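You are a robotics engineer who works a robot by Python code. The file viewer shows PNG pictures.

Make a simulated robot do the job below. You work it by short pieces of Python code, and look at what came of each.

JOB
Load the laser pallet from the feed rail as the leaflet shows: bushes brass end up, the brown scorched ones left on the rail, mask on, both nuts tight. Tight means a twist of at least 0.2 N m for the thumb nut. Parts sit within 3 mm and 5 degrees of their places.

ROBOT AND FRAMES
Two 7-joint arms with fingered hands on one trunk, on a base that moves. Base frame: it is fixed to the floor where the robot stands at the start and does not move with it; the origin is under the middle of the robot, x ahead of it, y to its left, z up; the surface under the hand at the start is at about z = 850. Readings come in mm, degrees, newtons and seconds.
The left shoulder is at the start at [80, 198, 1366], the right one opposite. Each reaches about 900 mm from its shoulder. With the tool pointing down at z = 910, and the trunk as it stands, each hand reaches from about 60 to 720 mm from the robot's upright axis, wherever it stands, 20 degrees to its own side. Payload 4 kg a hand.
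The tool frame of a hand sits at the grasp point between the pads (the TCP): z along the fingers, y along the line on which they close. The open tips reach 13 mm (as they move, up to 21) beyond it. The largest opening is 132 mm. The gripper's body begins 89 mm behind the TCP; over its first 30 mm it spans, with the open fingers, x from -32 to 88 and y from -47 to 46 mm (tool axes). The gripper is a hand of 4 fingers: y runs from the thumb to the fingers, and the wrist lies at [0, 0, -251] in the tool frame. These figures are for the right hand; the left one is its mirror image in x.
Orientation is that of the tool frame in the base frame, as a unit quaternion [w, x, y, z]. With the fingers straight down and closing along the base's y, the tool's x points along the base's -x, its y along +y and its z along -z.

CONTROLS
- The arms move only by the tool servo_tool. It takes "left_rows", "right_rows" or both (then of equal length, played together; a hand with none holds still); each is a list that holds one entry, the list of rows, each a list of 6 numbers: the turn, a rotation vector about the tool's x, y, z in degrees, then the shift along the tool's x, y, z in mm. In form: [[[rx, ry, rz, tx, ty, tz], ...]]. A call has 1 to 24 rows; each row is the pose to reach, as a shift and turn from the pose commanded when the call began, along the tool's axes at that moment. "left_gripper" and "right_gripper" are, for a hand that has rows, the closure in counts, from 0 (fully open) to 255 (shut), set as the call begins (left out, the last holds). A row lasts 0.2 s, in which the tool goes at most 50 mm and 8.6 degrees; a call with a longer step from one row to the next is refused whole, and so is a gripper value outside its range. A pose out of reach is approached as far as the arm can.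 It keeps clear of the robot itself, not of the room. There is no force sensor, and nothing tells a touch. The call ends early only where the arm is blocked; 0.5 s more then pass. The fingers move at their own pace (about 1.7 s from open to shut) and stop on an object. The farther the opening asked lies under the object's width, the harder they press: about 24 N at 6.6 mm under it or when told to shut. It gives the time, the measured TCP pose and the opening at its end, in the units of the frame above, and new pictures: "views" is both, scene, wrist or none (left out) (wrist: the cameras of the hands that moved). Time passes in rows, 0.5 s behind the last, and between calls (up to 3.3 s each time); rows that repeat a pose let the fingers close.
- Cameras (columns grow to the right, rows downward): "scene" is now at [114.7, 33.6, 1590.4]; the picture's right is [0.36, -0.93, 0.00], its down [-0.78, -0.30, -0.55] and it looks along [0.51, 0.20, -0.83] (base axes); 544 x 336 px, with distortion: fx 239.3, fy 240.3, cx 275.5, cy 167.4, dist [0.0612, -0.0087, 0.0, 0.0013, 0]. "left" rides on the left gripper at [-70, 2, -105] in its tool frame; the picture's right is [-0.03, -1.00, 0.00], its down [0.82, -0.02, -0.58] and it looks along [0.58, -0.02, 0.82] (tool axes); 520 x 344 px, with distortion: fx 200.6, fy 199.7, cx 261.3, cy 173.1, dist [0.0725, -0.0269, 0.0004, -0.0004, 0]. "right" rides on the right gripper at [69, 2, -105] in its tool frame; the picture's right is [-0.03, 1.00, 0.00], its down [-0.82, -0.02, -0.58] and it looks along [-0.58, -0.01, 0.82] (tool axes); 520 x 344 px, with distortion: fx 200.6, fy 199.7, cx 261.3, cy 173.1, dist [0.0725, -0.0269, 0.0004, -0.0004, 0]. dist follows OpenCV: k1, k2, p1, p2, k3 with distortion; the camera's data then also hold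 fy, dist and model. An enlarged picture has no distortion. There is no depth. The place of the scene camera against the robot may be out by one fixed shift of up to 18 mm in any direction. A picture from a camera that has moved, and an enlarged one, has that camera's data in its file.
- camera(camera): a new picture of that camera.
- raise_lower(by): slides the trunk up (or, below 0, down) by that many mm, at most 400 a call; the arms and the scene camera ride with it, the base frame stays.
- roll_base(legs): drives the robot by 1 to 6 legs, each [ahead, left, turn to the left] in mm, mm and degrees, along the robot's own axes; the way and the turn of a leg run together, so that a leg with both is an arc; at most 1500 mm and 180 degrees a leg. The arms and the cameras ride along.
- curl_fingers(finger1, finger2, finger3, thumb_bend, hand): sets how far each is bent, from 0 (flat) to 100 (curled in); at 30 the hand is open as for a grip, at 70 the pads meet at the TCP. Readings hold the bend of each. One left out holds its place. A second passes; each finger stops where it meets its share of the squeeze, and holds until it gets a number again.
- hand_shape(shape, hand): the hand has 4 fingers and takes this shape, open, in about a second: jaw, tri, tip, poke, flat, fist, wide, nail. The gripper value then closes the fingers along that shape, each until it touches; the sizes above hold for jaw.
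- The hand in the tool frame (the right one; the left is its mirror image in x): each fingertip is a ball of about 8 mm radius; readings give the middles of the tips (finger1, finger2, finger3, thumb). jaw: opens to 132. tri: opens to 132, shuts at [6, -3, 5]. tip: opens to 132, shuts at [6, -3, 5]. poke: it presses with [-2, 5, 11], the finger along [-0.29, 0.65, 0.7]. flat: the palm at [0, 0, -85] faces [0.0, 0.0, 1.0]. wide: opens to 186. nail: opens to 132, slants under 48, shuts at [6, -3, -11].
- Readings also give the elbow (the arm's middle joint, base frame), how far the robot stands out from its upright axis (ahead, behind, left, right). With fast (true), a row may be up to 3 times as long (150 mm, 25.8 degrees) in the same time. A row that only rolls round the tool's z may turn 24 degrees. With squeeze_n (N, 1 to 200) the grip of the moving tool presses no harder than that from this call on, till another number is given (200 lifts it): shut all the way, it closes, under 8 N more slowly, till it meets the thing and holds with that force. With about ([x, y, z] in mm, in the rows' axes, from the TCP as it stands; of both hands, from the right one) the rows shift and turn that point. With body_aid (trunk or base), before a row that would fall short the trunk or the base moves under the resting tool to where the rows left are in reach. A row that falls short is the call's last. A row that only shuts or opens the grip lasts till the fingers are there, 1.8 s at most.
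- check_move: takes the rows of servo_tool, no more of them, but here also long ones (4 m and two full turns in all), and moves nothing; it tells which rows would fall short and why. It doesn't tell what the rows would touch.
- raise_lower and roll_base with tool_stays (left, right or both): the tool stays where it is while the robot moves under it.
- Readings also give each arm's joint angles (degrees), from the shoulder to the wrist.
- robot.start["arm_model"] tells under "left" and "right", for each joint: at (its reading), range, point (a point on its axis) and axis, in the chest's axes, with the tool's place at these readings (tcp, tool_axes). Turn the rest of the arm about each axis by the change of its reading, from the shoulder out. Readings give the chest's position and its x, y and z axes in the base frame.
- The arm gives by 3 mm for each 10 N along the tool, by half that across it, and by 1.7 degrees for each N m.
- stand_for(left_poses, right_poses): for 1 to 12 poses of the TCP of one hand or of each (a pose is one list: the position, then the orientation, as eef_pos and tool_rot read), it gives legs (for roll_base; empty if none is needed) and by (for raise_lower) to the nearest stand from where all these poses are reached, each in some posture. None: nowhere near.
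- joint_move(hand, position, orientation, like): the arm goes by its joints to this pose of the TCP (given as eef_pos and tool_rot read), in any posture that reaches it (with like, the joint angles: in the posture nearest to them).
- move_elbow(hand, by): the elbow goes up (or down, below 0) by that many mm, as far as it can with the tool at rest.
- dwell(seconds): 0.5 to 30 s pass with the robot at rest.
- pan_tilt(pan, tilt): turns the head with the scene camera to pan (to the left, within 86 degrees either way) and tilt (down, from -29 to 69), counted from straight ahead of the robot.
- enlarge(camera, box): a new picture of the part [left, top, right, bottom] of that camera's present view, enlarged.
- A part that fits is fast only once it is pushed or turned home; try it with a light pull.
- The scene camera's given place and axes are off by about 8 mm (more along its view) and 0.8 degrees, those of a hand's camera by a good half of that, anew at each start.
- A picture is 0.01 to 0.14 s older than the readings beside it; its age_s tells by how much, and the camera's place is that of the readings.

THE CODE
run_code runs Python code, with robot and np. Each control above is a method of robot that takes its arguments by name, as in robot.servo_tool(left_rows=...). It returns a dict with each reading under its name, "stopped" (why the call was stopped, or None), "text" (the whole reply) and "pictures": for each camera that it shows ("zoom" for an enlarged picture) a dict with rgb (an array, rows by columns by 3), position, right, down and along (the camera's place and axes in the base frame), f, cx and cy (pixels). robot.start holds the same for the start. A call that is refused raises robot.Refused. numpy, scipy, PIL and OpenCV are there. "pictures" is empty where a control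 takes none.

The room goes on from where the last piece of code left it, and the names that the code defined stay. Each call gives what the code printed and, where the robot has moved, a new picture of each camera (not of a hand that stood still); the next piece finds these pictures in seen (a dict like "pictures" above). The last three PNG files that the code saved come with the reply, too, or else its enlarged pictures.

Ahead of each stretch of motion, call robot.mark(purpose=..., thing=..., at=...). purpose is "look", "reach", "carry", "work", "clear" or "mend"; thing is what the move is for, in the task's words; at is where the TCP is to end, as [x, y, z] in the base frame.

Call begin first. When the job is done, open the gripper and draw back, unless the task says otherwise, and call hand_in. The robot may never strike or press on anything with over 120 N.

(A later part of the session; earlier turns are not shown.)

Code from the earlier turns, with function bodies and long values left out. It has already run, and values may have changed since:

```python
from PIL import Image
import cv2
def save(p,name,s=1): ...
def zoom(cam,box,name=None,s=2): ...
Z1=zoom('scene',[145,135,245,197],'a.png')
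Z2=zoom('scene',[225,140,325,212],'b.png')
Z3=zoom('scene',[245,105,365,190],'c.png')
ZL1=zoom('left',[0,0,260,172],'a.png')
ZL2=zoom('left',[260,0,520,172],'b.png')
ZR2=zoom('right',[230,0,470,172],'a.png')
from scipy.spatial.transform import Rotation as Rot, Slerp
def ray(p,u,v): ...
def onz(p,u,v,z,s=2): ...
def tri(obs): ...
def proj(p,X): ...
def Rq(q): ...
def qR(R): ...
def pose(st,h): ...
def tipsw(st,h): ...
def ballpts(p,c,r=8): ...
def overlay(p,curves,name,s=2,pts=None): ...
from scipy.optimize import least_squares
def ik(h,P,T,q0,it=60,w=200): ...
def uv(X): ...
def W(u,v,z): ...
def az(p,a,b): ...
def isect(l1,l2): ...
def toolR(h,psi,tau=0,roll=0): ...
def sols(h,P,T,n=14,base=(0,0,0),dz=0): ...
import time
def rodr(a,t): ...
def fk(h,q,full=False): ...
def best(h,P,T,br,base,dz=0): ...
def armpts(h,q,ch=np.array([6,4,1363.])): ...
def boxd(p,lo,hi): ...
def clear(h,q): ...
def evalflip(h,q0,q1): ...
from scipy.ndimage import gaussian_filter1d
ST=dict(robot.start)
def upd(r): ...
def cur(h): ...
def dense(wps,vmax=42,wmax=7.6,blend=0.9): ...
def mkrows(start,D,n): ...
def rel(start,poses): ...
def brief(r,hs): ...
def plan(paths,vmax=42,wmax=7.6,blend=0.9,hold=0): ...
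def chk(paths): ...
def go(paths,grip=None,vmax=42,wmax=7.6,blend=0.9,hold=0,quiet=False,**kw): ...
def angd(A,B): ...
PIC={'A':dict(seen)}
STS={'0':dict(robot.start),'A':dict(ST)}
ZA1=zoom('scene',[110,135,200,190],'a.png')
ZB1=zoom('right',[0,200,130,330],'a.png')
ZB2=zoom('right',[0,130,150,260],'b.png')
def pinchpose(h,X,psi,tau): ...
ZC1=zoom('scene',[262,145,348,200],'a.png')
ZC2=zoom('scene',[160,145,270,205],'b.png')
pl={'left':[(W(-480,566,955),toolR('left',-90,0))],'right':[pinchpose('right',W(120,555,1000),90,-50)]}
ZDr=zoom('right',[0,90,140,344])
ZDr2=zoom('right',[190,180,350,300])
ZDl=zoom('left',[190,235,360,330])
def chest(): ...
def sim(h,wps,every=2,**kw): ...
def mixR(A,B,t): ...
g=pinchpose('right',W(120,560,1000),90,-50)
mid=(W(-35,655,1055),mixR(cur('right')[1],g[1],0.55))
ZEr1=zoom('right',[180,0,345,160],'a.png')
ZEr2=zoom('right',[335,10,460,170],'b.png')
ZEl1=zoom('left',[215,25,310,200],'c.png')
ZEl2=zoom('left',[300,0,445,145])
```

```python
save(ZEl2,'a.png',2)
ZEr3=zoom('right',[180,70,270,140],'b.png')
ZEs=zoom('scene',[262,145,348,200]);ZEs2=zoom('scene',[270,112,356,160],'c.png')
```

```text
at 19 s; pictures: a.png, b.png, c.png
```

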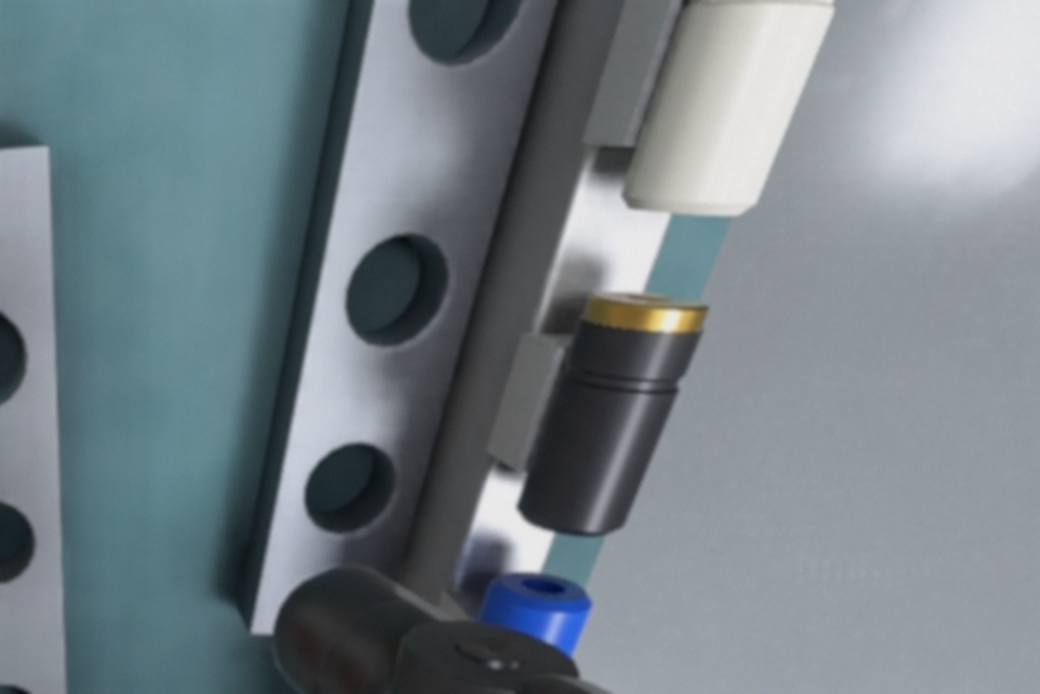

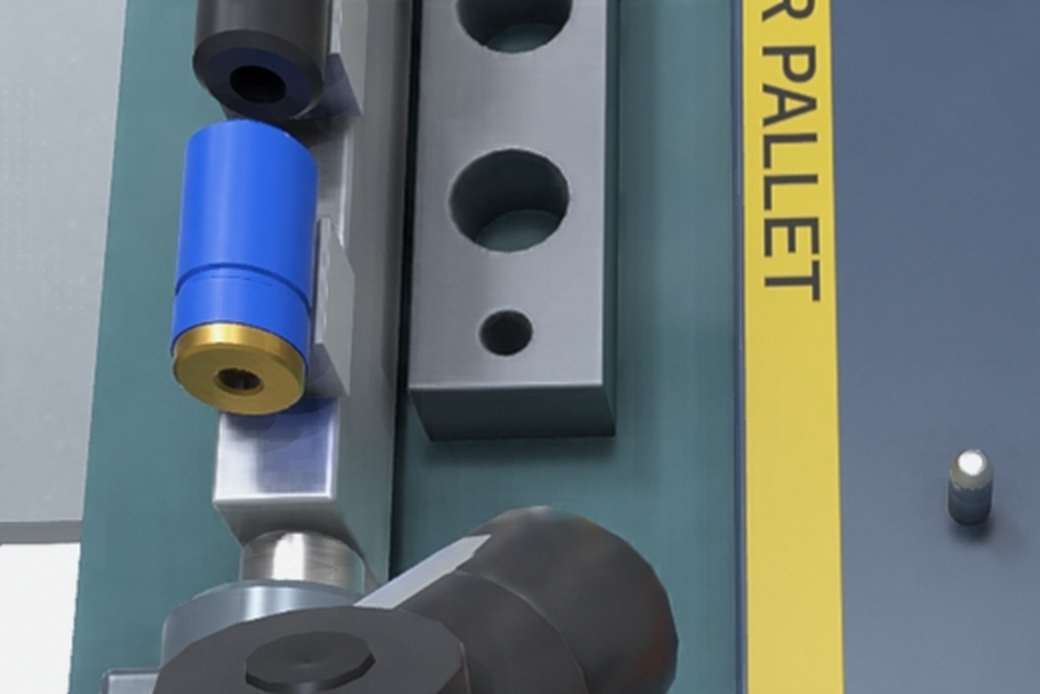

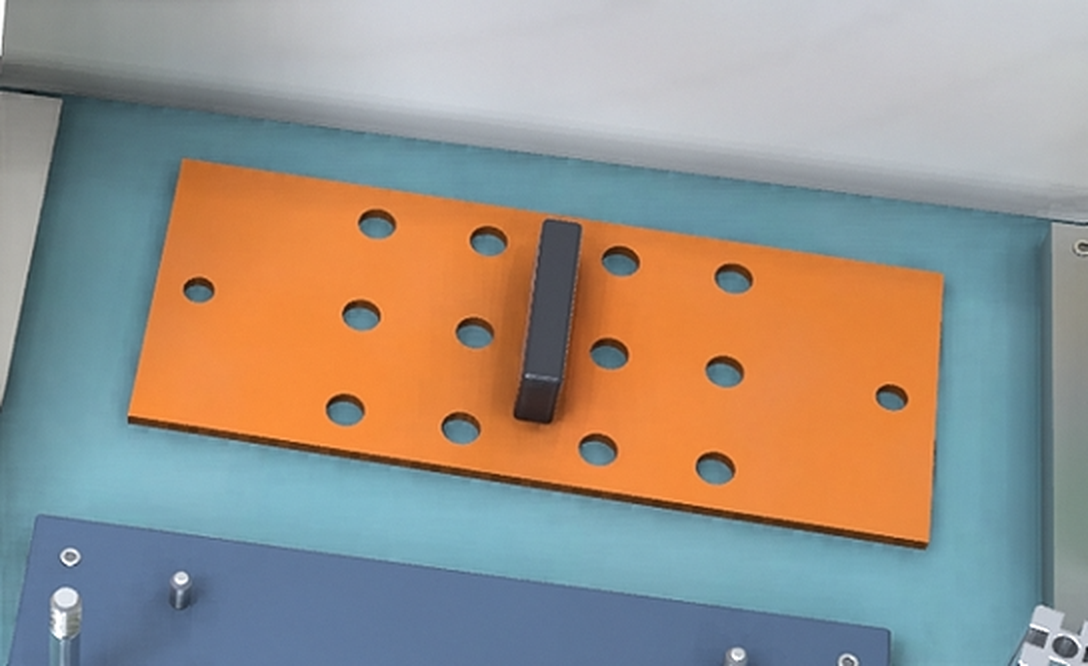

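```python
OBS=[]  # (pic, camkey, group, name, u, v)
def add(p,cam,grp,d,s=2):
    for n,(a,b) in d.items(): OBS.append((p,cam,grp,n,(a+.5)/s-.5,(b+.5)/s-.5))
add(ZEl1,'left','E',dict(s1p2=(497,83),s1h4=(505,199),s1h3=(516,350),s1h2=(526,494),s1h1=(533,594),s1p1=(537,651),s1BR=(424,39),s1FR=(562,27),s1BL=(496,674),s1FL=(583,671),s2h2=(847,143),s2h1=(809,305),s2BL=(727,426)))
add(ZEl2,'left','E',dict(s2h2=(397,289),s2h1=(350,487),s2BL=(251,633),s1FR=(48,146)))
add(ZDl,'left','D',dict(s1p2=(364,152),s1h4=(311,168),s1h3=(229,194),s1h2=(133,224),s1h1=(51,249),s1BR=(373,110),s1FR=(400,183),spA=(462,102)),1)
add(ZL1,'left','0',dict(s1p1=(105,80),s1BL=(17,22),s1FL=(136,166),s2p1=(603,277),s2h1=(685,255),s2h2=(816,220),s2h3=(977,178),s2BL=(542,226)))
add(ZL2,'left','0',dict(s2h4=(81,139),s2p2=(177,115),s2BR=(213,29)))
add(ZC2,'scene','C',dict(s1h2=(55,175),s1h3=(168,180),s1h4=(264,185),s1p2=(327,189),s1BR=(362,157),s2BL=(63,312),s2BR=(547,382),spA=(429,156),spB=(533,276),nut1=(973,360),g1=(669,211),g2=(895,235)))
add(ZA1,'scene0','A',dict(s1p1=(275,216),s1h1=(348,218),s1h2=(459,221),s1h3=(590,226),s1BL=(262,180),s1FL=(233,254),s2BL=(459,368)))
add(Z1,'scene0','0',dict(s1h4=(158,197),s1p2=(321,201),s1BR=(360,170),spA=(424,162),spB=(525,275),nut1=(974,354),g1=(672,219),g2=(901,238),s2BR=(538,385)))
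OBS=[o for o in OBS if not(o[0] is Z1 and o[3]=='s1h4')]
add(Z2,'scene0','0',dict(scBR=(864,123),scFR=(853,294),scBL=(337,64),scFL=(298,228),pBR=(786,117),pMR=(779,188),pFR=(772,263),pBL=(409,74),pML=(394,144),pFL=(380,216),stR=(861,136),stL=(320,75),nut1=(181,260),s3BL=(258,334),s3BR=(703,387)))
add(Z3,'scene0','0',dict(mL=(216,184),mR=(614,236),m11=(320,146),m14=(525,173),m31=(298,247),m34=(511,276),m21=(309,195),m24=(518,223)))
add(ZC1,'scene','C',dict(scBR=(929,210),scFR=(921,463),scBL=(190,109),scFL=(145,353),pBR=(823,203),pMR=(818,309),pFR=(812,419),pBL=(295,130),pML=(278,233),pFL=(261,342),stR=(947,253),stL=(185,148),s3BL=(94,508),s3BR=(716,597),s3p2=(681,639)))
add(ZEs2,'scene','E',dict(mL=(198,290),mR=(892,397),m11=(377,223),m14=(734,278),m31=(345,409),m34=(715,468),m21=(361,314),m24=(725,371),m32=(461,428),m33=(598,449),scBL=(70,556),pBL=(181,578),stL=(65,598)))
add(ZR2,'right','0',dict(scBR=(220,334),scFR=(165,97),scBL=(787,163),pBR=(294,292),pMR=(277,190),pFR=(256,75),pBL=(712,165),pML=(721,46),stR=(210,226),mL=(686,444),mR=(242,547),m31=(578,395),m32=(498,414),m33=(407,436),m34=(332,454),m21=(575,470),m24=(342,523),m11=(573,537),m14=(351,586)))
add(ZEr1,'right','E',dict(scFL=(529,63),scBL=(755,57),scFR=(548,616),pFL=(540,103),pML=(642,100),pBL=(745,97),pFR=(555,502),pMR=(672,499),pBR=(790,496),s3p1=(357,75),s3h1=(355,123),s3h2=(353,200),s3h3=(352,296),s3h4=(349,384),s3p2=(347,443),s3BL=(393,56),s3BR=(392,468),s3FR=(304,468),m31=(963,235),m32=(975,316),m33=(989,417),m34=(1003,510)))
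add(ZEr2,'right','E',dict(mL=(461,81),mR=(556,607),m31=(381,190),m21=(481,190),m11=(581,190),m32=(393,271),m33=(408,373),m34=(422,465),m24=(531,465),m14=(640,465)))
add(ZEr3,'right','E',dict(s3h4=(510,200),s3p2=(506,332),s3BR=(603,385),s3FR=(409,388),pFR=(971,461)))
add(ZB1,'right','B',dict(s3h1=(42,156),s3h2=(137,221),s3h3=(256,299),s3h4=(363,371),s3p2=(436,417),s3BR=(526,384),s3BL=(29,65)))
add(ZB2,'right','B',dict(scFL=(265,338),scBL=(539,204),pFL=(345,353),pML=(472,287),pBL=(580,231),stL=(367,155),nut1=(76,314),g2=(195,200),g1=(13,107),mL=(828,127)))
add(ZDr2,'right','D',dict(mL=(135,79),m31=(139,167),m21=(184,135),m11=(225,106),m32=(177,214),m33=(227,274),m14=(352,241),m24=(315,283)),1)
add(ZDr,'right','D',dict(nut1=(95,214),spB=(40,107),spA=(73,69),g1=(110,121),g2=(142,168),s3p1=(45,292),s3h1=(53,318),scFL=(138,236)),1)
OLD={'0','A','B'}
def campose(p,cam,grp,par):
    R=np.c_[p['right'],p['down'],p['along']];u_,s_,vt=np.linalg.svd(R);R=u_@vt;o=np.array(p['position'],float)
    c=par[cam];o=o+R@c[3:];R=R@Rot.from_rotvec(np.radians(c[:3])).as_matrix()
    n=par.get((cam,grp))
    if n is not None: o=o+n[3:];R=Rot.from_rotvec(np.radians(n[:3])).as_matrix()@R
    if grp in OLD:
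        od=par['odo'];Rz=Rot.from_euler('z',od[2],degrees=True).as_matrix();o=Rz@o+np.array([od[0],od[1],0]);R=Rz@R
    return o,R
def cal(p,cam,grp=None):
    o,R=campose(p,cam,grp,PAR);q=dict(p);q.update(position=o,right=R[:,0],down=R[:,1],along=R[:,2]);return q
PAR={k:np.zeros(6) for k in('left','right','scene','scene0')};PAR['odo']=np.zeros(3)
PT={};EXTRA=[]
def bundle(verbose=True,sig=0.8):
    names=sorted({o[3] for o in OBS});names=[n for n in names if n in FIX or len({(o[1],o[2]) for o in OBS if o[3]==n})>1]
    obs=[o for o in OBS if o[3] in names];free=[n for n in names if n not in FIX]
    for n in free:
        if n not in PT: PT[n]=tri([(cal(o[0],o[1],o[2]),o[4],o[5],1) for o in obs if o[3]==n])[0]
    grps=sorted({(o[1],o[2]) for o in obs});keys=['left','right','scene','scene0','odo']+grps
    for k in grps: PAR.setdefault(k,np.zeros(6))
    sg={k:np.array([.5]*3+[5]*3) if k in('left','right') else np.array([1]*3+[20]*3) if k in('scene','scene0') else np.array([1.5,1.5,.2]) if k=='odo' else np.array([.05]*3+[.25]*3) for k in keys}
    x0=np.concatenate([PAR[k] for k in keys]+[PT[n] for n in free])
    pics={}
    for o in obs: pics.setdefault(id(o[0]),[]).append(o)
    def unpack(x):
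        par={};i=0
        for k in keys: m=len(sg[k]);par[k]=x[i:i+m];i+=m
        pt=dict(zip(free,x[i:].reshape(-1,3)));pt.update(FIX);return par,pt
    def f(x,split=False):
        par,pt=unpack(x);res=[]
        for os_ in pics.values():
            p,cam,grp=os_[0][:3];o,R=campose(p,cam,grp,par)
            c=(np.array([pt[q[3]] for q in os_])-o)@R
            e=p['f']*c[:,:2]/c[:,2:]+[p['cx'],p['cy']]-np.array([q[4:6] for q in os_])
            res.append((e/np.array([[q[6] if len(q)>6 else sig] for q in os_])).ravel())
        pri=[par[k]/sg[k] for k in keys]+[g(par,pt) for g in EXTRA]
        if split: return res,pri
        return np.concatenate(res+pri)
    r=least_squares(f,x0,loss='soft_l1',f_scale=2,max_nfev=25)
    par,pt=unpack(r.x);PAR.update(par);PT.update(pt)
    cov=np.linalg.inv(r.jac.T@r.jac);sd=np.sqrt(np.diag(cov))
    if verbose:
        with np.printoptions(precision=2):
            for i,k in enumerate(keys[:5]): print(k,PAR[k],'sd',sd[6*i:6*i+len(PAR[k])])
            res,pri=f(r.x,True);print('rms',np.sqrt(np.mean(np.concatenate(res)**2)))
            for os_,e in zip(pics.values(),res):
                for q,ee in zip(os_,e.reshape(-1,2)):
                    if np.linalg.norm(ee)>3: print('  out',q[1:4],ee)
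            for k in grps:
                if np.abs(PAR[k]/sg[k]).max()>2: print('  nuis',k,PAR[k])
FIX={}
t0=time.time();bundle();print(time.time()-t0)
for n in sorted(PT): print(n,uv(PT[n]))
```

```text
left [ 0.46 -0.59 -2.2   3.67  3.99 -5.12] sd [0.45 0.38 0.55 1.89 2.28 2.77]
right [ 0.07  0.82  1.23 -1.14 -2.   -3.75] sd [0.22 0.17 0.19 0.99 1.26 2.2 ]
scene [-0.84  0.28  0.11  0.   -1.63 -4.08] sd [0.36 0.35 0.21 5.46 5.06 2.34]
scene0 [-0.77  0.19 -0.27  0.19 -1.4  -1.72] sd [0.33 0.29 0.22 4.73 4.82 2.98]
odo [-0.09  0.96 -0.3 ] sd [1.01 1.21 0.13]
rms 4.262567356852169
  out ('left', 'E', 's1p2') [-1.43 -7.  ]
  out ('left', 'E', 's1h2') [4.85 9.99]
  out ('left', 'E', 's1h1') [2.7  7.93]
  out ('left', 'E', 's1BR') [ -3.45 -10.62]
  out ('left', 'E', 's1BL') [0.07 3.42]
  out ('left', 'E', 's1FL') [-0.89  3.65]
  out ('left', 'D', 's1h3') [ 7.96 -1.3 ]
  out ('left', 'D', 's1h1') [ 1.23 -3.71]
  out ('left', 'D', 's1FR') [-14.25  10.8 ]
  out ('left', 'D', 'spA') [-21.48 -22.24]
  out ('left', '0', 's2h1') [ 3.09 11.2 ]
  out ('left', '0', 's2h2') [ 1.54 14.91]
  out ('left', '0', 's2BL') [-8.96 -1.28]
  out ('left', '0', 's2BR') [10.87  0.7 ]
  out ('scene', 'C', 's1h2') [ 5.32 -0.16]
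  out ('scene', 'C', 's1h4') [-11.53  -6.41]
  out ('scene', 'C', 's1p2') [-11.56  -1.27]
  out ('scene', 'C', 's1BR') [-14.94   0.77]
  out ('scene', 'C', 's2BL') [12.55 -1.78]
  out ('scene', 'C', 's2BR') [-2.65 -5.93]
  out ('scene', 'C', 'spA') [3.48 5.27]
  out ('scene0', 'A', 's1p1') [12.3   1.77]
  out ('scene0', 'A', 's1h2') [-11.92  -8.12]
  out ('scene0', 'A', 's1h3') [-18.41  -9.59]
  out ('scene0', 'A', 's1BL') [12.27  4.27]
  out ('scene0', 'A', 's1FL') [11.62  2.27]
  out ('scene0', 'A', 's2BL') [-0.65 -6.18]
  out ('scene0', '0', 's1p2') [-17.54 -10.31]
  out ('scene0', '0', 's1BR') [-22.06  -8.12]
  out ('scene0', '0', 's2BR') [ -7.67 -14.53]
  out ('scene0', '0', 'scBR') [ -1.18 -10.26]
  out ('scene0', '0', 'scFR') [ 0.55 -3.76]
  out ('scene0', '0', 'stR') [-0.42 -8.85]
  out ('scene', 'C', 'scBR') [ 2.67 -8.25]
  out ('scene', 'C', 'scFR') [-0.08 -4.5 ]
  out ('scene', 'C', 'stR') [ 3.27 -8.15]
  out ('right', '0', 'scBR') [ 1.79 -9.16]
  out ('right', '0', 'scFR') [-3.23 -1.01]
  out ('right', '0', 'scBL') [0.57 3.32]
  out ('right', '0', 'pBL') [1.25 3.92]
  out ('right', '0', 'pML') [1.61 3.23]
  out ('right', '0', 'stR') [ 3.23 -8.75]
  out ('right', 'E', 'scFR') [-1.46 -6.09]
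  out ('right', 'E', 'pFL') [3.83 0.32]
  out ('right', 'E', 'pBL') [3.23 0.47]
  out ('right', 'E', 'pMR') [-1.23 -6.04]
  out ('right', 'E', 'pBR') [-1.04 -5.6 ]
  out ('right', 'E', 's3p1') [-2.03  8.13]
  out ('right', 'E', 's3h2') [-5.31  0.92]
  out ('right', 'E', 's3h3') [-4.52  0.29]
  out ('right', 'E', 's3BL') [ 2.57 -1.65]
  out ('right', 'E', 'mR') [-0.64 -5.52]
  out ('right', 'E', 'm24') [-0.59 -4.86]
  out ('right', 'E', 's3h4') [-5.95 -0.62]
  out ('right', 'B', 's3h4') [ 1.21 -5.73]
  out ('right', 'B', 's3p2') [-2.58 -4.1 ]
  out ('right', 'B', 's3BR') [-3.53 -4.33]
  out ('right', 'B', 'pBL') [-3.16  0.7 ]
  out ('right', 'B', 'stL') [6.69 1.66]
  out ('right', 'B', 'mL') [-4.57  1.36]
  out ('right', 'D', 'spB') [-0.94 -5.28]
  out ('right', 'D', 'spA') [-13.73  -3.92]
  out ('right', 'D', 'g2') [-0.02 -3.63]
  out ('right', 'D', 's3p1') [0.81 3.6 ]
  out ('right', 'D', 'scFL') [ 3.07 -0.88]
  nuis ('left', '0') [ 0.24  0.03  0.04 -0.07 -0.56 -0.13]
  nuis ('left', 'D') [-0.01 -0.63 -0.04  2.36 -0.1  -0.38]
  nuis ('left', 'E') [ 0.2  -0.1   0.04  0.55  0.12  4.73]
  nuis ('right', '0') [ 0.08 -1.01 -0.18  0.37  0.16  0.21]
  nuis ('right', 'B') [ 0.05  0.11  0.29 -0.33  0.46 -0.06]
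  nuis ('right', 'E') [ 0.43 -0.25  0.32 -0.26  0.42  0.29]
  nuis ('scene0', '0') [ 0.07  0.12  0.06 -0.15  0.01  0.23]
  nuis ('scene0', 'A') [-0.07 -0.12 -0.06  0.16 -0.02 -0.02]
16.492605686187744
g1 [-311.9  605.   865.5]
g2 [-232.2  607.7  863.3]
m11 [-77.6 795.6 860.2]
m14 [ 29.3 788.5 861.9]
m21 [-78.9 760.6 860.8]
m24 [ 27.7 753.1 863.6]
m31 [-80.7 727.  859.3]
m32 [-47.5 725.9 857.8]
m33 [ -7.7 724.  857.9]
m34 [ 26.7 721.  860. ]
mL [-128.1  764.7  858.7]
mR [ 75.7 749.1 865.8]
nut1 [-195.4  559.7  870.3]
pBL [-119.8  651.3  879.7]
pBR [ 31.7 645.  885.4]
pFL [-120.9  582.4  878.9]
pFR [ 31.2 578.2 881.2]
pML [-119.5  616.1  880.3]
pMR [ 31.2 611.  885.3]
s1BL [-545.4  566.4  916.8]
s1BR [-410.9  584.2  913. ]
s1FL [-547.2  544.6  911.7]
s1FR [-410.2  561.5  897.1]
s1h1 [-521.6  557.6  917.4]
s1h2 [-492.7  560.3  923.2]
s1h3 [-460.   564.9  920.9]
s1h4 [-434.5  568.8  922.3]
s1p1 [-537.5  556.5  915.9]
s1p2 [-416.9  571.8  913.7]
s2BL [-477.1  520.   909.1]
s2BR [-326.9  520.8  902.8]
s2h1 [-457.3  504.1  888.6]
s2h2 [-426.4  503.7  886.2]
s3BL [-159.9  530.6  868. ]
s3BR [  9.4 528.6 867.3]
s3h1 [-129.   515.8  866.6]
s3h2 [-86.4 513.9 875.2]
s3h3 [-49.  514.4 874.5]
s3h4 [-17.1 514.9 873.3]
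s3p1 [-152.5  513.9  861.5]
s3p2 [  0.8 515.  867.7]
scBL [-151.6  660.7  869.1]
scBR [ 59.7 643.7 897.4]
scFL [-152.6  578.9  869.2]
scFR [ 62.  574.1 875.8]
spA [-382.5  591.5  903.5]
spB [-342.3  560.2  892.1]
stL [-148.4  620.4  914.5]
stR [ 55.4 604.8 939.8]
at 19 s; pictures: none, as the robot has not moved
```

```python
def bp(p,names,z):
    X=np.array([onz(p,o[4],o[5],z,1) for n in names for o in OBS if o[0] is p and o[3]==n]);return uv(X)
for nm,p,names in [('ZEl1',ZEl1,['s1p1','s1h1','s1h2','s1h3','s1h4','s1p2']),('ZDl',ZDl,['s1h1','s1h2','s1h3','s1h4','s1p2']),('ZC2',ZC2,['s1h2','s1h3','s1h4','s1p2']),('ZA1',ZA1,['s1p1','s1h1','s1h2','s1h3']),('ZEr1',ZEr1,['s3p1','s3h1','s3h2','s3h3','s3h4','s3p2']),('ZB1',ZB1,['s3h1','s3h2','s3h3','s3h4','s3p2']),('ZL1',ZL1,['s2p1','s2h1','s2h2','s2h3'])]:
    X=bp(p,names,866);print(nm,X[:,:2].tolist().__repr__()[:0],X[:,0],X[:,1],np.linalg.norm(np.diff(X,axis=0),axis=1),p['f'],p['cx'],p['cy'],p['rgb'].shape,p['position'])
print(PIC['E']['left']['position'],cur('left')[0]+cur('left')[1]@np.array([-70,2,-105]))
```

```text
ZEl1  [-569.6 -548.  -515.  -475.7 -442.4 -420.9] [555.9 558.  561.2 564.9 568.2 570.2] [21.7 33.2 39.4 33.5 21.6] 405.5 257.5 292.0 (347, 520, 3) [ 447.7  536.8 1058.6]
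ZDl  [-549.8 -516.1 -476.5 -442.7 -420.8] [562.4 565.7 569.9 573.7 575.8] [33.9 39.8 34.1 21.9] 624.5 218.7 -158.8 (347, 520, 3) [ 420.5  558.4 1146.2]
ZC2  [-537.6 -497.2 -462.8 -440.2] [600.1 603.7 606.4 607.9] [40.6 34.5 22.6] 1198.1 571.3 128.5 (333, 544, 3) [ 179.8  141.9 1588.8]
ZA1  [-597.9 -575.  -540.3 -499.1] [599.4 601.3 604.2 607.1] [23.  34.9 41.3] 1463.7 996.0 195.9 (333, 544, 3) [ 112.4   31.6 1594.1]
ZEr1  [-141.1 -119.6  -86.7  -48.   -14.7    6.6] [508.7 508.6 508.9 509.7 509.7 509.7] [21.5 33.  38.7 33.3 21.3] 449.5 257.3 375.8 (347, 520, 3) [ 588.2  -27.2 1110.6]
ZB1  [-120.4  -87.   -47.9  -13.9    7.9] [510.9 510.9 511.5 511.7 512.2] [33.4 39.1 34.  21.8] 548.2 704.5 -70.2 (347, 520, 3) [ 498.8  -71.7 1165.6]
ZL1  [-483.5 -461.5 -427.5 -387.7] [505.2 505.1 505.  504.7] [22.1 34.  39.8] 410.4 522.3 348.5 (347, 520, 3) [ 405.8  484.7 1091.8]
[ 447.7  536.8 1058.6] [ 447.1  537.5 1060.3]
at 19 s; pictures: none, as the robot has not moved
```

```python
import inspect
_ls=least_squares
def least_squares(f,x0,**kw):
    r=_ls(f,x0,method='lm',max_nfev=len(x0)*12)
    for _ in range(1):
        e=f(r.x);w=1/np.sqrt(1+(e/3)**2)**0.5
        r=_ls(lambda x:f(x)*w,r.x,method='lm',max_nfev=len(x0)*4)
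    return r
t0=time.time();bundle();print(time.time()-t0)
for n in sorted(PT): print(n,uv(PT[n]))
```

```text
left [-0.25  0.45 -0.16 -6.75  1.76  3.86] sd [0.18 0.15 0.11 0.78 0.9  0.74]
right [-0.24  0.31  0.04 -3.46  2.   -6.48] sd [0.08 0.07 0.06 0.57 0.72 0.79]
scene [-0.44  0.12 -1.34  4.54 17.11 -3.81] sd [0.22 0.21 0.08 3.34 3.26 1.18]
scene0 [-0.54  0.2  -1.35  3.76 15.18 -5.63] sd [0.2  0.18 0.09 3.06 3.22 1.6 ]
odo [ 0.26 -0.01 -0.01] sd [0.58 0.69 0.07]
rms 0.3844418259475371
8.575382471084595
g1 [-308.6  591.   856.1]
g2 [-228.4  594.9  855.6]
m11 [-77.5 790.7 851.8]
m14 [ 30.8 787.9 851.9]
m21 [-78.3 755.6 852. ]
m24 [ 30.  752.7 852.2]
m31 [-79.1 720.6 852. ]
m32 [-45.  719.5 852.2]
m33 [ -4.9 718.6 852.3]
m34 [ 29.  718.  851.7]
mL [-127.3  756.9  851.6]
mR [ 78.9 751.8 851.9]
nut1 [-191.1  547.8  862.5]
pBL [-117.   641.4  873.8]
pBR [ 35.  642.1 873.6]
pFL [-116.5  571.2  874.1]
pFR [ 35.3 571.9 874.5]
pML [-116.8  606.3  873.8]
pMR [ 35.2 606.9 874.1]
s1BL [-587.9  573.1  861. ]
s1BR [-418.4  590.6  862.8]
s1FL [-584.3  545.6  861.6]
s1FR [-415.8  563.4  864.9]
s1h1 [-555.   562.7  861.9]
s1h2 [-521.1  566.1  862.5]
s1h3 [-481.4  570.3  862.5]
s1h4 [-447.6  573.8  863.2]
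s1p1 [-577.6  560.6  861.5]
s1p2 [-425.9  575.9  863.4]
s2BL [-499.   514.9  862.3]
s2BR [-329.3  515.1  863.7]
s2h1 [-468.1  501.5  862.6]
s2h2 [-434.2  501.5  862.4]
s3BL [-154.3  519.1  862.6]
s3BR [ 14.7 520.6 862.2]
s3h1 [-122.5  505.8  863.6]
s3h2 [-89.6 505.8 862.9]
s3h3 [-51.  506.2 861.8]
s3h4 [-16.8 506.3 861.4]
s3p1 [-145.   505.8  863.2]
s3p2 [  6.3 506.6 863. ]
scBL [-149.   650.1  862.9]
scBR [ 66.9 651.2 863.6]
scFL [-148.6  568.   863.1]
scFR [ 67.4 569.2 863.5]
spA [-387.   584.5  882. ]
spB [-339.6  546.   879.3]
stL [-144.   606.3  912. ]
stR [ 61.8 607.1 913.1]
at 19 s; pictures: none, as the robot has not moved
```

```python
ZEl3=zoom('left',[170,100,370,215]);ZEr4=zoom('right',[170,100,370,215])
q=cal(ZEl3,'left');overlay(q,[ballpts(q,c) for c in tipsw(ST,'left')],'a.png')
q=cal(ZEr4,'right');overlay(q,[ballpts(q,c) for c in tipsw(ST,'right')],'b.png')
print(ST['left_fingertips'],ST['right_fingertips'])
for h,p in (('left',ZEl3),('right',ZEr4)):
    P,R=cur(h);print(h,R.T@(p['position']-P),R.T@(cal(p,h)['position']-P))
for g in 'ABCDE':
  for h in ('left','right'):
    P,R=pose(STS[g],h);p=PIC[g][h];Rc=np.c_[p['right'],p['down'],p['along']]
    with np.printoptions(precision=2): print(g,h,R.T@(p['position']-P),np.degrees(Rot.from_matrix(R.T@Rc).as_rotvec()))
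```

```text
[[-17.6, 34.7, 5.2], [17.5, 35.7, 4.8], [18.4, -35.8, 5.5], [-18.0, -35.1, 5.2]] [[17.8, 23.5, 4.9], [-18.7, 23.0, 5.0], [-18.0, -23.2, 5.6], [18.0, -22.8, 5.1]]
left [ -70.8    2.4 -103.3] [ -67.     9.  -101.1]
right [  69.3    1.8 -106.5] [  71.5   -1.6 -113. ]
A left [ -70.      1.74 -104.46] [-27.45  28.09 -88.38]
A right [  67.68    1.66 -104.74] [-27.52 -27.93  88.41]
B left [ -67.72   -0.92 -103.18] [-27.34  27.97 -88.26]
B right [  67.8    -0.08 -104.56] [-27.44 -28.08  88.28]
C left [ -67.66    2.31 -104.61] [-27.48  28.14 -88.31]
C right [  69.28    0.06 -103.65] [-27.59 -28.06  88.25]
D left [ -68.58   -0.12 -106.86] [-27.31  28.08 -88.25]
D right [  69.08    3.73 -103.81] [-27.35 -28.09  88.18]
E left [ -70.79    2.38 -103.26] [-27.35  28.19 -88.22]
E right [  69.32    1.82 -106.51] [-27.18 -28.08  88.34]
at 19 s; pictures: a.png, b.png
```

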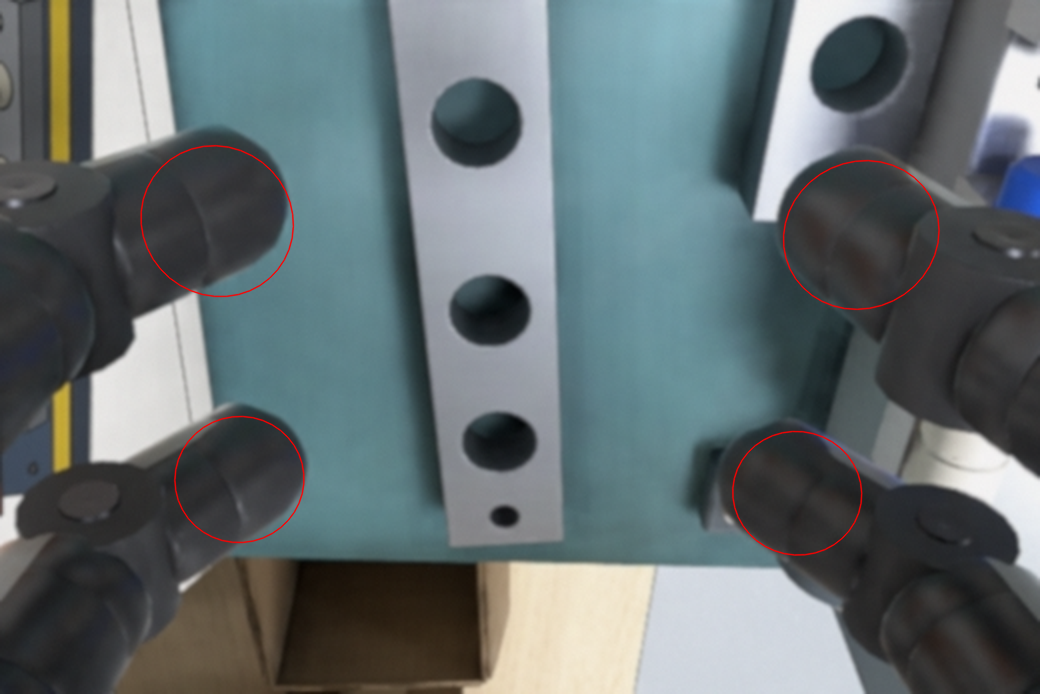

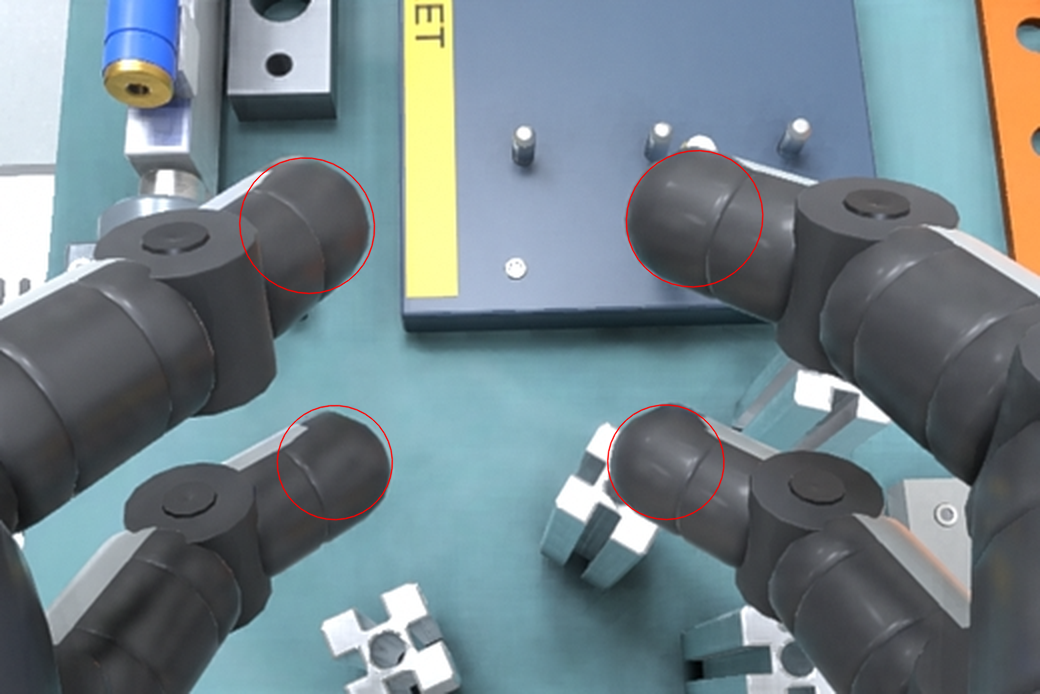

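```python
PIC['0']=robot.start['pictures']
NOM={}
for h in ('left','right'):
    L=[]
    for g in '0ABCDE':
        P,R=pose(STS[g],h);p=PIC[g][h];Rc=np.c_[p['right'],p['down'],p['along']]
        L.append(np.r_[R.T@(p['position']-P),np.degrees(Rot.from_matrix(R.T@Rc).as_rotvec())])
    L=np.array(L);NOM[h]=L.mean(0)
    with np.printoptions(precision=2): print(h,L.mean(0),L.std(0,ddof=1))
for k in PAR:
    if isinstance(k,tuple) and k[0] in('left','right'):
        h,g=k;P,R=pose(STS[g],h);p=PIC[g][h]
        with np.printoptions(precision=2): print(k,'nuis',PAR[k],'eef-based minus pic',P+R@NOM[h][:3]-p['position'])
print([ (g,PIC[g]['scene']['position'],np.array(STS[g]['chest position'])) for g in '0ABCDE'])
print([zoom('left',[0,0,100,100])['position'] for _ in range(2)],robot.camera(camera='left')['pictures']['left']['position'])
```

```text
left [ -68.96    0.96 -104.56  -27.38   28.13  -88.3 ] [1.25 1.38 1.35 0.07 0.11 0.07]
right [  68.74    1.54 -104.41  -27.41  -28.05   88.3 ] [0.78 1.41 1.18 0.14 0.06 0.08]
('left', '0') nuis [-0.02  0.    0.01 -0.   -0.01 -0.09] eef-based minus pic [-0.04  0.61 -0.44]
('left', 'D') nuis [ 0.   -0.02  0.01  0.09  0.02 -0.02] eef-based minus pic [ 2.16  1.36 -0.29]
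('left', 'E') nuis [ 0.02  0.   -0.01  0.01  0.02  0.18] eef-based minus pic [-1.84  1.43  1.29]
('right', '0') nuis [ 0.    0.03 -0.   -0.12  0.02  0.03] eef-based minus pic [ 0.56 -0.5   1.21]
('right', 'B') nuis [-0.02 -0.03 -0.02  0.13 -0.01 -0.05] eef-based minus pic [ 0.95 -0.91  1.34]
('right', 'D') nuis [ 0.01  0.04  0.03 -0.17  0.03  0.03] eef-based minus pic [-2.08  0.5  -0.83]
('right', 'E') nuis [-0.02 -0.02 -0.01  0.07 -0.07 -0.08] eef-based minus pic [-0.57  1.13 -1.79]
[('0', array([ 114.7,   33.6, 1590.4]), array([   2.5,    0.9, 1366.5])), ('A', array([ 112.4,   31.6, 1594.1]), array([   0.8,    0.7, 1368.3])), ('B', array([ 112.1,   31.5, 1594.2]), array([   0.5,    0.5, 1368.4])), ('C', array([ 179.8,  141.9, 1588.8]), array([  75.5,  103.2, 1368.5])), ('D', array([ 179.3,  141.6, 1586.1]), array([  75.5,  104. , 1365.3])), ('E', array([ 181.5,  142.1, 1586. ]), array([  76.4,  103.5, 1367.1]))]
[array([ 447.7,  536.8, 1058.6]), array([ 447.7,  536.8, 1058.6])] [ 447.7  536.8 1058.6]
at 19 s; pictures: 068_zoom.png, 069_zoom.png
```

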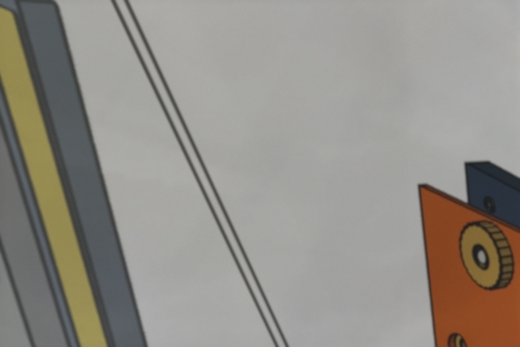

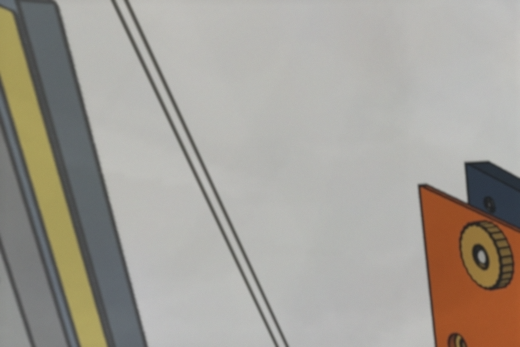

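```python
from scipy.ndimage import map_coordinates,gaussian_filter
PN={'left':np.array([-69.5,1.6,-104.8]),'right':np.array([69.2,1.6,-104.7])}
RN={h:Rot.from_rotvec(np.radians(NOM[h][3:])).as_matrix() for h in NOM}
def camR(p):
    R=np.c_[p['right'],p['down'],p['along']];u_,s_,vt=np.linalg.svd(R);return u_@vt
def toolof(p,h):
    R=camR(p)@RN[h].T;return np.array(p['position'])-R@PN[h],R
TP={}
def refresh(hs=('left','right')):
    for h in hs: TP[h]=toolof(robot.camera(camera=h)['pictures'][h],h)
def cur(h): return TP[h]
refresh()
def tipsw(st,h):
    p,R=cur(h); return np.array(st[h+'_fingertips'])@R.T+p
def edges(p,pts,nrm,w=6,sig=1.0,sign=0):
    im=gaussian_filter(p['rgb'].astype(float),(sig,sig,0));t=np.arange(-w,w+.01,.25)
    xy=pts[:,None,:]+t[None,:,None]*nrm[:,None,:]
    pr=np.stack([map_coordinates(im[...,c],[xy[...,1],xy[...,0]],order=1,mode='nearest') for c in range(3)],-1)
    g=np.gradient(pr,axis=1);m=np.linalg.norm(g,axis=2)*4
    if sign: m=m*(np.sign(g.sum(2))==sign)
    m=gaussian_filter1d(m,1.5,axis=1);k=np.clip(m.argmax(1),1,len(t)-2);i=np.arange(len(pts))
    a,b,c=m[i,k-1],m[i,k],m[i,k+1];d=np.clip(0.5*(a-c)/np.minimum(a-2*b+c,-1e-9),-1,1)
    off=t[k]+.25*d;ok=(k>1)&(k<len(t)-2)&(pts[:,0]>w)&(pts[:,1]>w)&(pts[:,0]<im.shape[1]-w)&(pts[:,1]<im.shape[0]-w)
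    return pts+off[:,None]*nrm,b*ok
TIPOBS=[]
def tipedges(p,h,tips,name=None,which=range(4),w=9):
    q=cal(p,h);P,R=toolof(p,h);out=[]
    for j in which:
        c=P+R@tips[j];cc=proj(q,c)[0];dirn=proj(q,c+R@np.array([0,-np.sign(tips[j][1])*3,3]))[0]-cc;dirn/=np.linalg.norm(dirn)
        o=q['position'];d=(c-o)/np.linalg.norm(c-o);a=np.cross(d,[.3,.5,.1]);a/=np.linalg.norm(a);b=np.cross(d,a);t=np.linspace(0,2*np.pi,72,endpoint=False)
        px=proj(q,c+8*(np.outer(np.cos(t),a)+np.outer(np.sin(t),b)));n=px-cc;n/=np.linalg.norm(n,axis=1)[:,None]
        k=(n@dirn>0.0);e,m=edges(p,px[k],n[k],w,1.0,+1);e=e[m>2]
        rays=np.c_[(e-[p['cx'],p['cy']])/p['f'],np.ones(len(e))];rays/=np.linalg.norm(rays,axis=1)[:,None]
        out.append((h,j,np.array(tips[j],float),rays,e))
    if name:
        im=np.array(Image.fromarray(p['rgb']).resize((p['rgb'].shape[1]*2,p['rgb'].shape[0]*2),Image.LANCZOS))
        for o in out:
            for e in o[4]: cv2.circle(im,tuple(np.round(e*2+.5).astype(int)),2,(255,0,0),-1)
        Image.fromarray(im).save(name)
    return out
tl=np.array([[-18,35.3,5.2],[18,35.3,5.2],[18,-35.3,5.2],[-18,-35.3,5.2]]);tr=np.array([[18,23.1,5.15],[-18,23.1,5.15],[-18,-23.1,5.15],[18,-23.1,5.15]])
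TIPOBS=tipedges(ZEl3,'left',tl,'a.png')+tipedges(ZEr4,'right',tr,'b.png')
def camtool(h,par):
    c=par[h];return PN[h]+RN[h]@c[3:],RN[h]@Rot.from_rotvec(np.radians(c[:3])).as_matrix()
for h,j,c0,rays,e in TIPOBS:
    o,R=camtool(h,PAR);D=rays@R.T
    r=_ls(lambda c:np.r_[np.linalg.norm(np.cross(D,c[:3]-o),axis=1)-c[3],0.5*(c[:3]-c0)@((c0-o)/np.linalg.norm(c0-o))],np.r_[c0,8],loss='soft_l1',f_scale=.1)
    with np.printoptions(precision=2): print(h,j,r.x[:3]-c0,r.x[3].round(2),np.std(r.fun).round(2))
```

```text
left 0 [ 0.03 -0.84  0.19] 7.63 0.08
left 1 [ 0.28 -0.57 -0.08] 7.7 0.1
left 2 [ 0.74  0.85 -0.25] 7.72 0.42
left 3 [0.17 0.49 0.11] 7.47 0.21
right 0 [0.36 0.2  0.11] 7.87 0.32
right 1 [-0.48  0.61 -0.53] 8.46 0.41
right 2 [-0.2  -0.18 -0.2 ] 7.96 0.12
right 3 [0.12 0.1  0.06] 7.78 0.11
at 19 s; pictures: a.png, b.png
```

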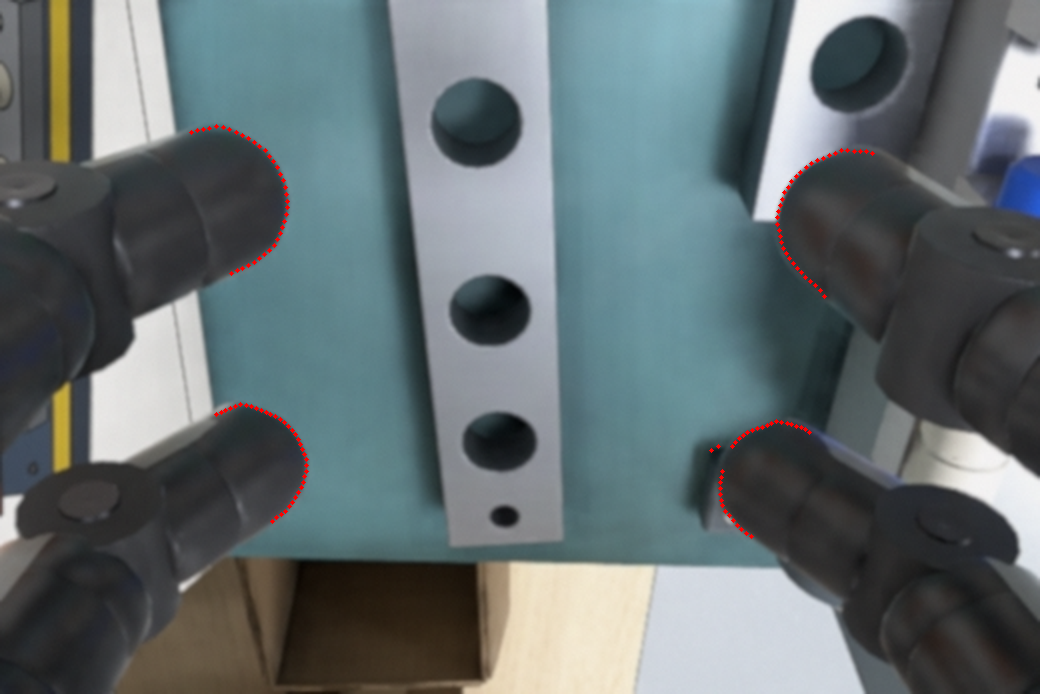

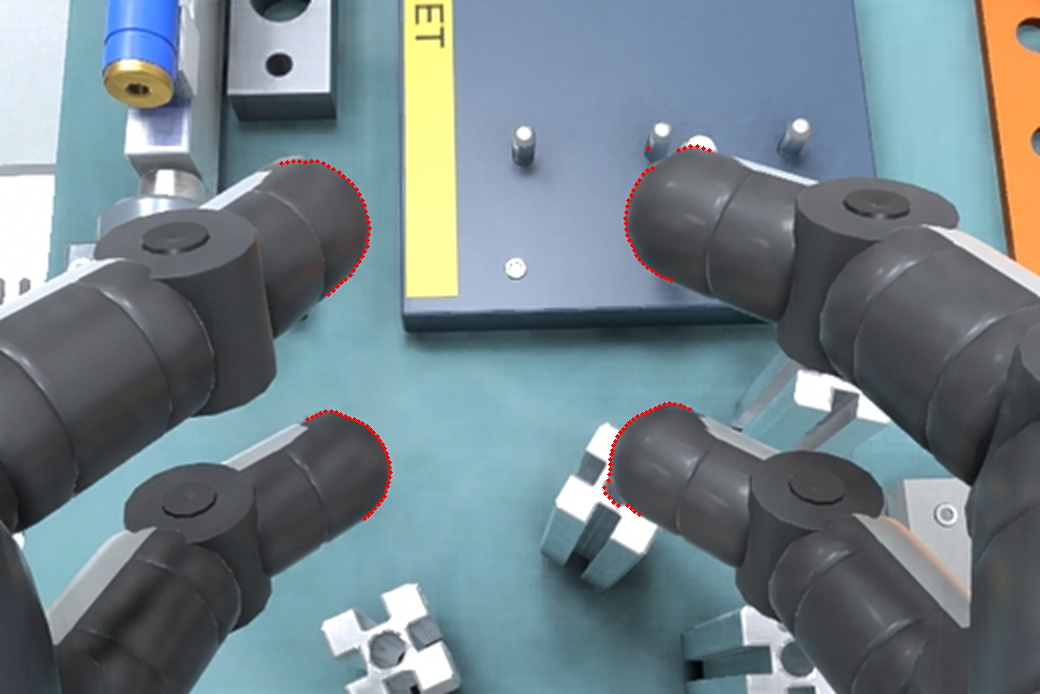

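```python
def ex_tips(par,pt):
    out=[]
    for h,j,c0,rays,e in TIPOBS:
        o,R=camtool(h,par);D=rays@R.T
        out.append(np.clip(np.linalg.norm(np.cross(D,c0-o),axis=1)-7.8,-1.5,1.5)/0.9)
    return np.concatenate(out)
def ex_flat(par,pt):
    out=[]
    for grp in ([n for n in pt if n[0]=='s' and n[1] in '123' and n[2] in 'hp'],[n for n in pt if n[0]=='m'],['pBL','pBR','pML','pMR','pFL','pFR'],['scBL','scBR','scFL','scFR'],['stL','stR'],['spA','spB']):
        z=np.array([pt[n][2] for n in grp]);out.append((z-z.mean())/0.15)
    out.append([(np.linalg.norm(pt['s1p1']-pt['s1p2'])-np.linalg.norm(pt['pML']-pt['pMR']))/.2,(np.linalg.norm(pt['s3p1']-pt['s3p2'])-np.linalg.norm(pt['pML']-pt['pMR']))/.2])
    return np.concatenate(out)
EXTRA=[ex_tips,ex_flat]
bundle()
for n in sorted(PT): print(n,uv(PT[n]))
print(uv(cur('left')[0]),uv(cur('right')[0]))
```

```text
left [-0.13  0.56 -0.3  -7.1   1.76  3.13] sd [0.13 0.12 0.08 0.31 0.32 0.34]
right [-0.2   0.32  0.04 -3.5   2.07 -6.2 ] sd [0.06 0.05 0.06 0.18 0.2  0.41]
scene [-0.39 -0.06 -1.31  7.72 17.68 -2.56] sd [0.19 0.16 0.06 2.54 2.83 0.83]
scene0 [-0.49  0.09 -1.3   5.3  15.49 -3.78] sd [0.18 0.16 0.07 2.6  2.76 1.19]
odo [ 0.36 -0.61  0.02] sd [0.46 0.57 0.05]
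rms 0.42567093782191373
g1 [-307.7  591.   856.8]
g2 [-227.7  594.8  856.2]
m11 [-77.3 790.3 852.3]
m14 [ 30.8 787.5 852.2]
m21 [-78.1 755.3 852.3]
m24 [ 30.  752.5 852.3]
m31 [-78.9 720.4 852.3]
m32 [-44.9 719.5 852.3]
m33 [ -4.9 718.6 852.3]
m34 [ 29.1 717.7 852.2]
mL [-126.9  756.4  852.2]
mR [ 78.9 751.5 852.2]
nut1 [-190.4  547.9  863.1]
pBL [-116.5  641.1  874.5]
pBR [ 35.2 641.7 874.4]
pFL [-116.   571.2  874.5]
pFR [ 35.3 572.  874.5]
pML [-116.2  606.2  874.5]
pMR [ 35.3 606.8 874.5]
s1BL [-586.6  572.8  862.4]
s1BR [-417.9  590.9  862.9]
s1FL [-583.1  545.5  862.8]
s1FR [-415.2  563.7  864.9]
s1h1 [-553.9  562.7  863.3]
s1h2 [-520.4  566.2  863.3]
s1h3 [-480.8  570.4  863.3]
s1h4 [-447.1  574.1  863.3]
s1p1 [-576.   560.3  863.3]
s1p2 [-425.3  576.3  863.3]
s2BL [-498.1  515.1  863.1]
s2BR [-328.7  515.8  863.4]
s2h1 [-467.3  501.7  863.3]
s2h2 [-433.4  501.9  863.3]
s3BL [-153.7  519.2  863.1]
s3BR [ 15.  520.7 862.6]
s3h1 [-122.6  505.9  863.3]
s3h2 [-89.1 505.9 863.3]
s3h3 [-49.7 506.3 863.3]
s3h4 [-15.4 506.6 863.2]
s3p1 [-145.   505.9  863.3]
s3p2 [  6.5 506.8 863.3]
scBL [-148.5  649.9  863.6]
scBR [ 66.9 651.2 863.6]
scFL [-148.   568.   863.6]
scFR [ 67.5 569.3 863.6]
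spA [-386.4  584.9  881.5]
spB [-338.   545.6  881.4]
stL [-143.3  606.1  912.7]
stR [ 62.  607.3 912.7]
[-478.6  565.   953.5] [135.7 561.9 990.3]
at 19 s; pictures: none, as the robot has not moved
```

```python
def brief(r,hs):
    s=f"t={r.get('time_s')} stopped={r.get('stopped')}"
    for h in hs:
        p,R=cur(h);s+=f"\n {h} uv={uv(p)} gap={ST[h+'_finger_gap']} q={np.round(ST[h+'_joint angles']).astype(int).tolist()}"
    print(s)
def go(paths,grip=None,vmax=42,wmax=7.6,blend=0.9,hold=0,quiet=False,**kw):
    pl=plan(paths,vmax,wmax,blend,hold);n=len(next(iter(pl.values())))
    nch=int(np.ceil(n/24));cuts=np.linspace(0,n,nch+1).round().astype(int);st={h:cur(h) for h in pl}
    for a,b in zip(cuts[:-1],cuts[1:]):
        k={h+'_rows':[rel(st[h],pl[h][a:b])] for h in pl}
        if grip and a==0:
            for h,g in grip.items(): k[h+'_gripper']=int(g)
        r=upd(robot.servo_tool(**k,**kw))
        st={h:pl[h][b-1] for h in pl}
        if r.get('stopped'): print('STOPPED',r['stopped']);break
    refresh()
    if not quiet:
        brief(r,pl.keys())
        for h in pl:
            p,R=cur(h)
            with np.printoptions(precision=2): print('   err',h,uv(p-st[h][0]),uv(np.degrees(Rot.from_matrix(R@st[h][1].T).as_rotvec())),'rows',n)
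    return r
def grip(h,g,**kw):
    r=upd(robot.servo_tool(**{h+'_rows':[[[0]*6]],h+'_gripper':int(g)},**kw));refresh([h])
    print('grip',h,r['stopped'],ST[h+'_finger_gap'],ST[h+'_bend'],ST[h+'_fingertips'],uv(cur(h)[0]));return r
a1=np.degrees(np.arctan2(*(uv(PT['s1p2']-PT['s1p1'])[1::-1])));d1=(PT['s1p2']-PT['s1p1'])/np.linalg.norm(PT['s1p2']-PT['s1p1'])
G=(PT['s1p1']+PT['s1p2'])/2+10*d1;G[2]=865.0;RG=toolR('left',-90+a1,0)
robot.mark(purpose='reach',thing='nest strip',at=G.tolist())
r=go({'left':[(G+[0,0,30],RG),(G,RG,20)]},squeeze_n=22)
Zg=zoom('left',[150,0,390,240],'a.png')
```

```text
t=20.7 stopped=None
 left uv=[-491.2  571.7  874.2] gap=54.2 q=[29, 1, 38, 65, 46, -128, 23]
   err left [-0.48  2.34  9.17] [ 1.45  0.46 -0.05] rows 5
at 21 s; pictures: scene, left, a.png
```

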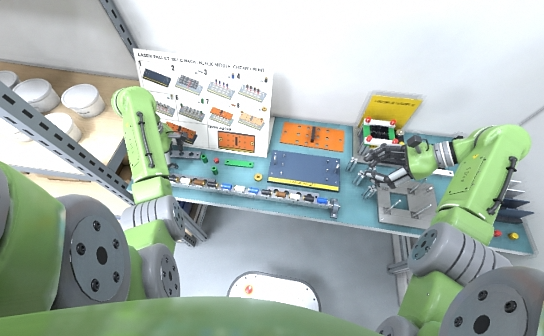

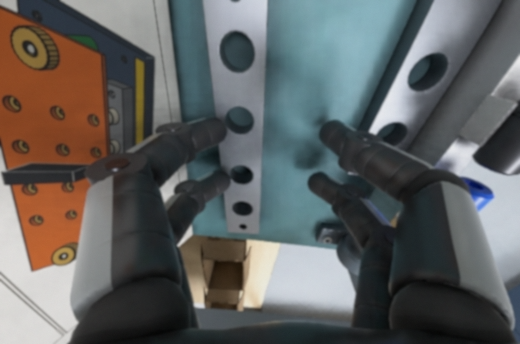

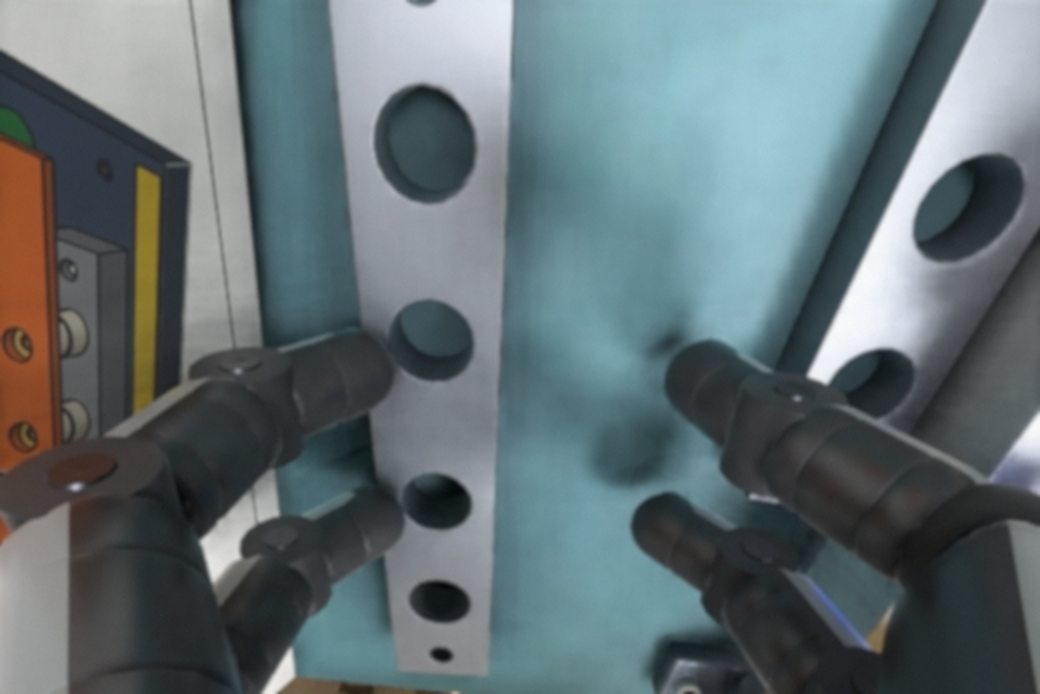

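```python
q=cal(Zg,'left')
for n,(a,b) in dict(h4=(425,143),h3=(431,339),h2=(436,501),h1=(440,601),p1=(442,654),s2h2=(969,207)).items(): print(n,uv(onz(q,a,b,863.3)))
print(uv(tipsw(ST,'left')),ST['left_bend'],ST['left_fingertips'],uv(np.array(ST['left_eef_pos'])))
zoom('scene',[130,125,215,195],'a.png')
zoom('left',[290,60,520,260],'b.png')
```

```text
h4 [-437.3  597.2  863.3]
h3 [-470.8  593.6  863.3]
h2 [-510.6  589.3  863.3]
h1 [-544.1  585.5  863.3]
p1 [-565.9  583.   863.3]
s2h2 [-433.5  503.3  863.3]
[[-476.2  607.9  871.2]
 [-512.3  603.7  869.9]
 [-505.8  534.3  867.8]
 [-469.7  538.8  868. ]] [55.0, 55.0, 54.0, 53.0] [[-18.7, 34.4, 3.8], [17.6, 33.9, 5.2], [18.4, -35.8, 5.5], [-18.0, -35.1, 5.2]] [-492.   570.7  875.4]
at 21 s; pictures: a.png, b.png
```

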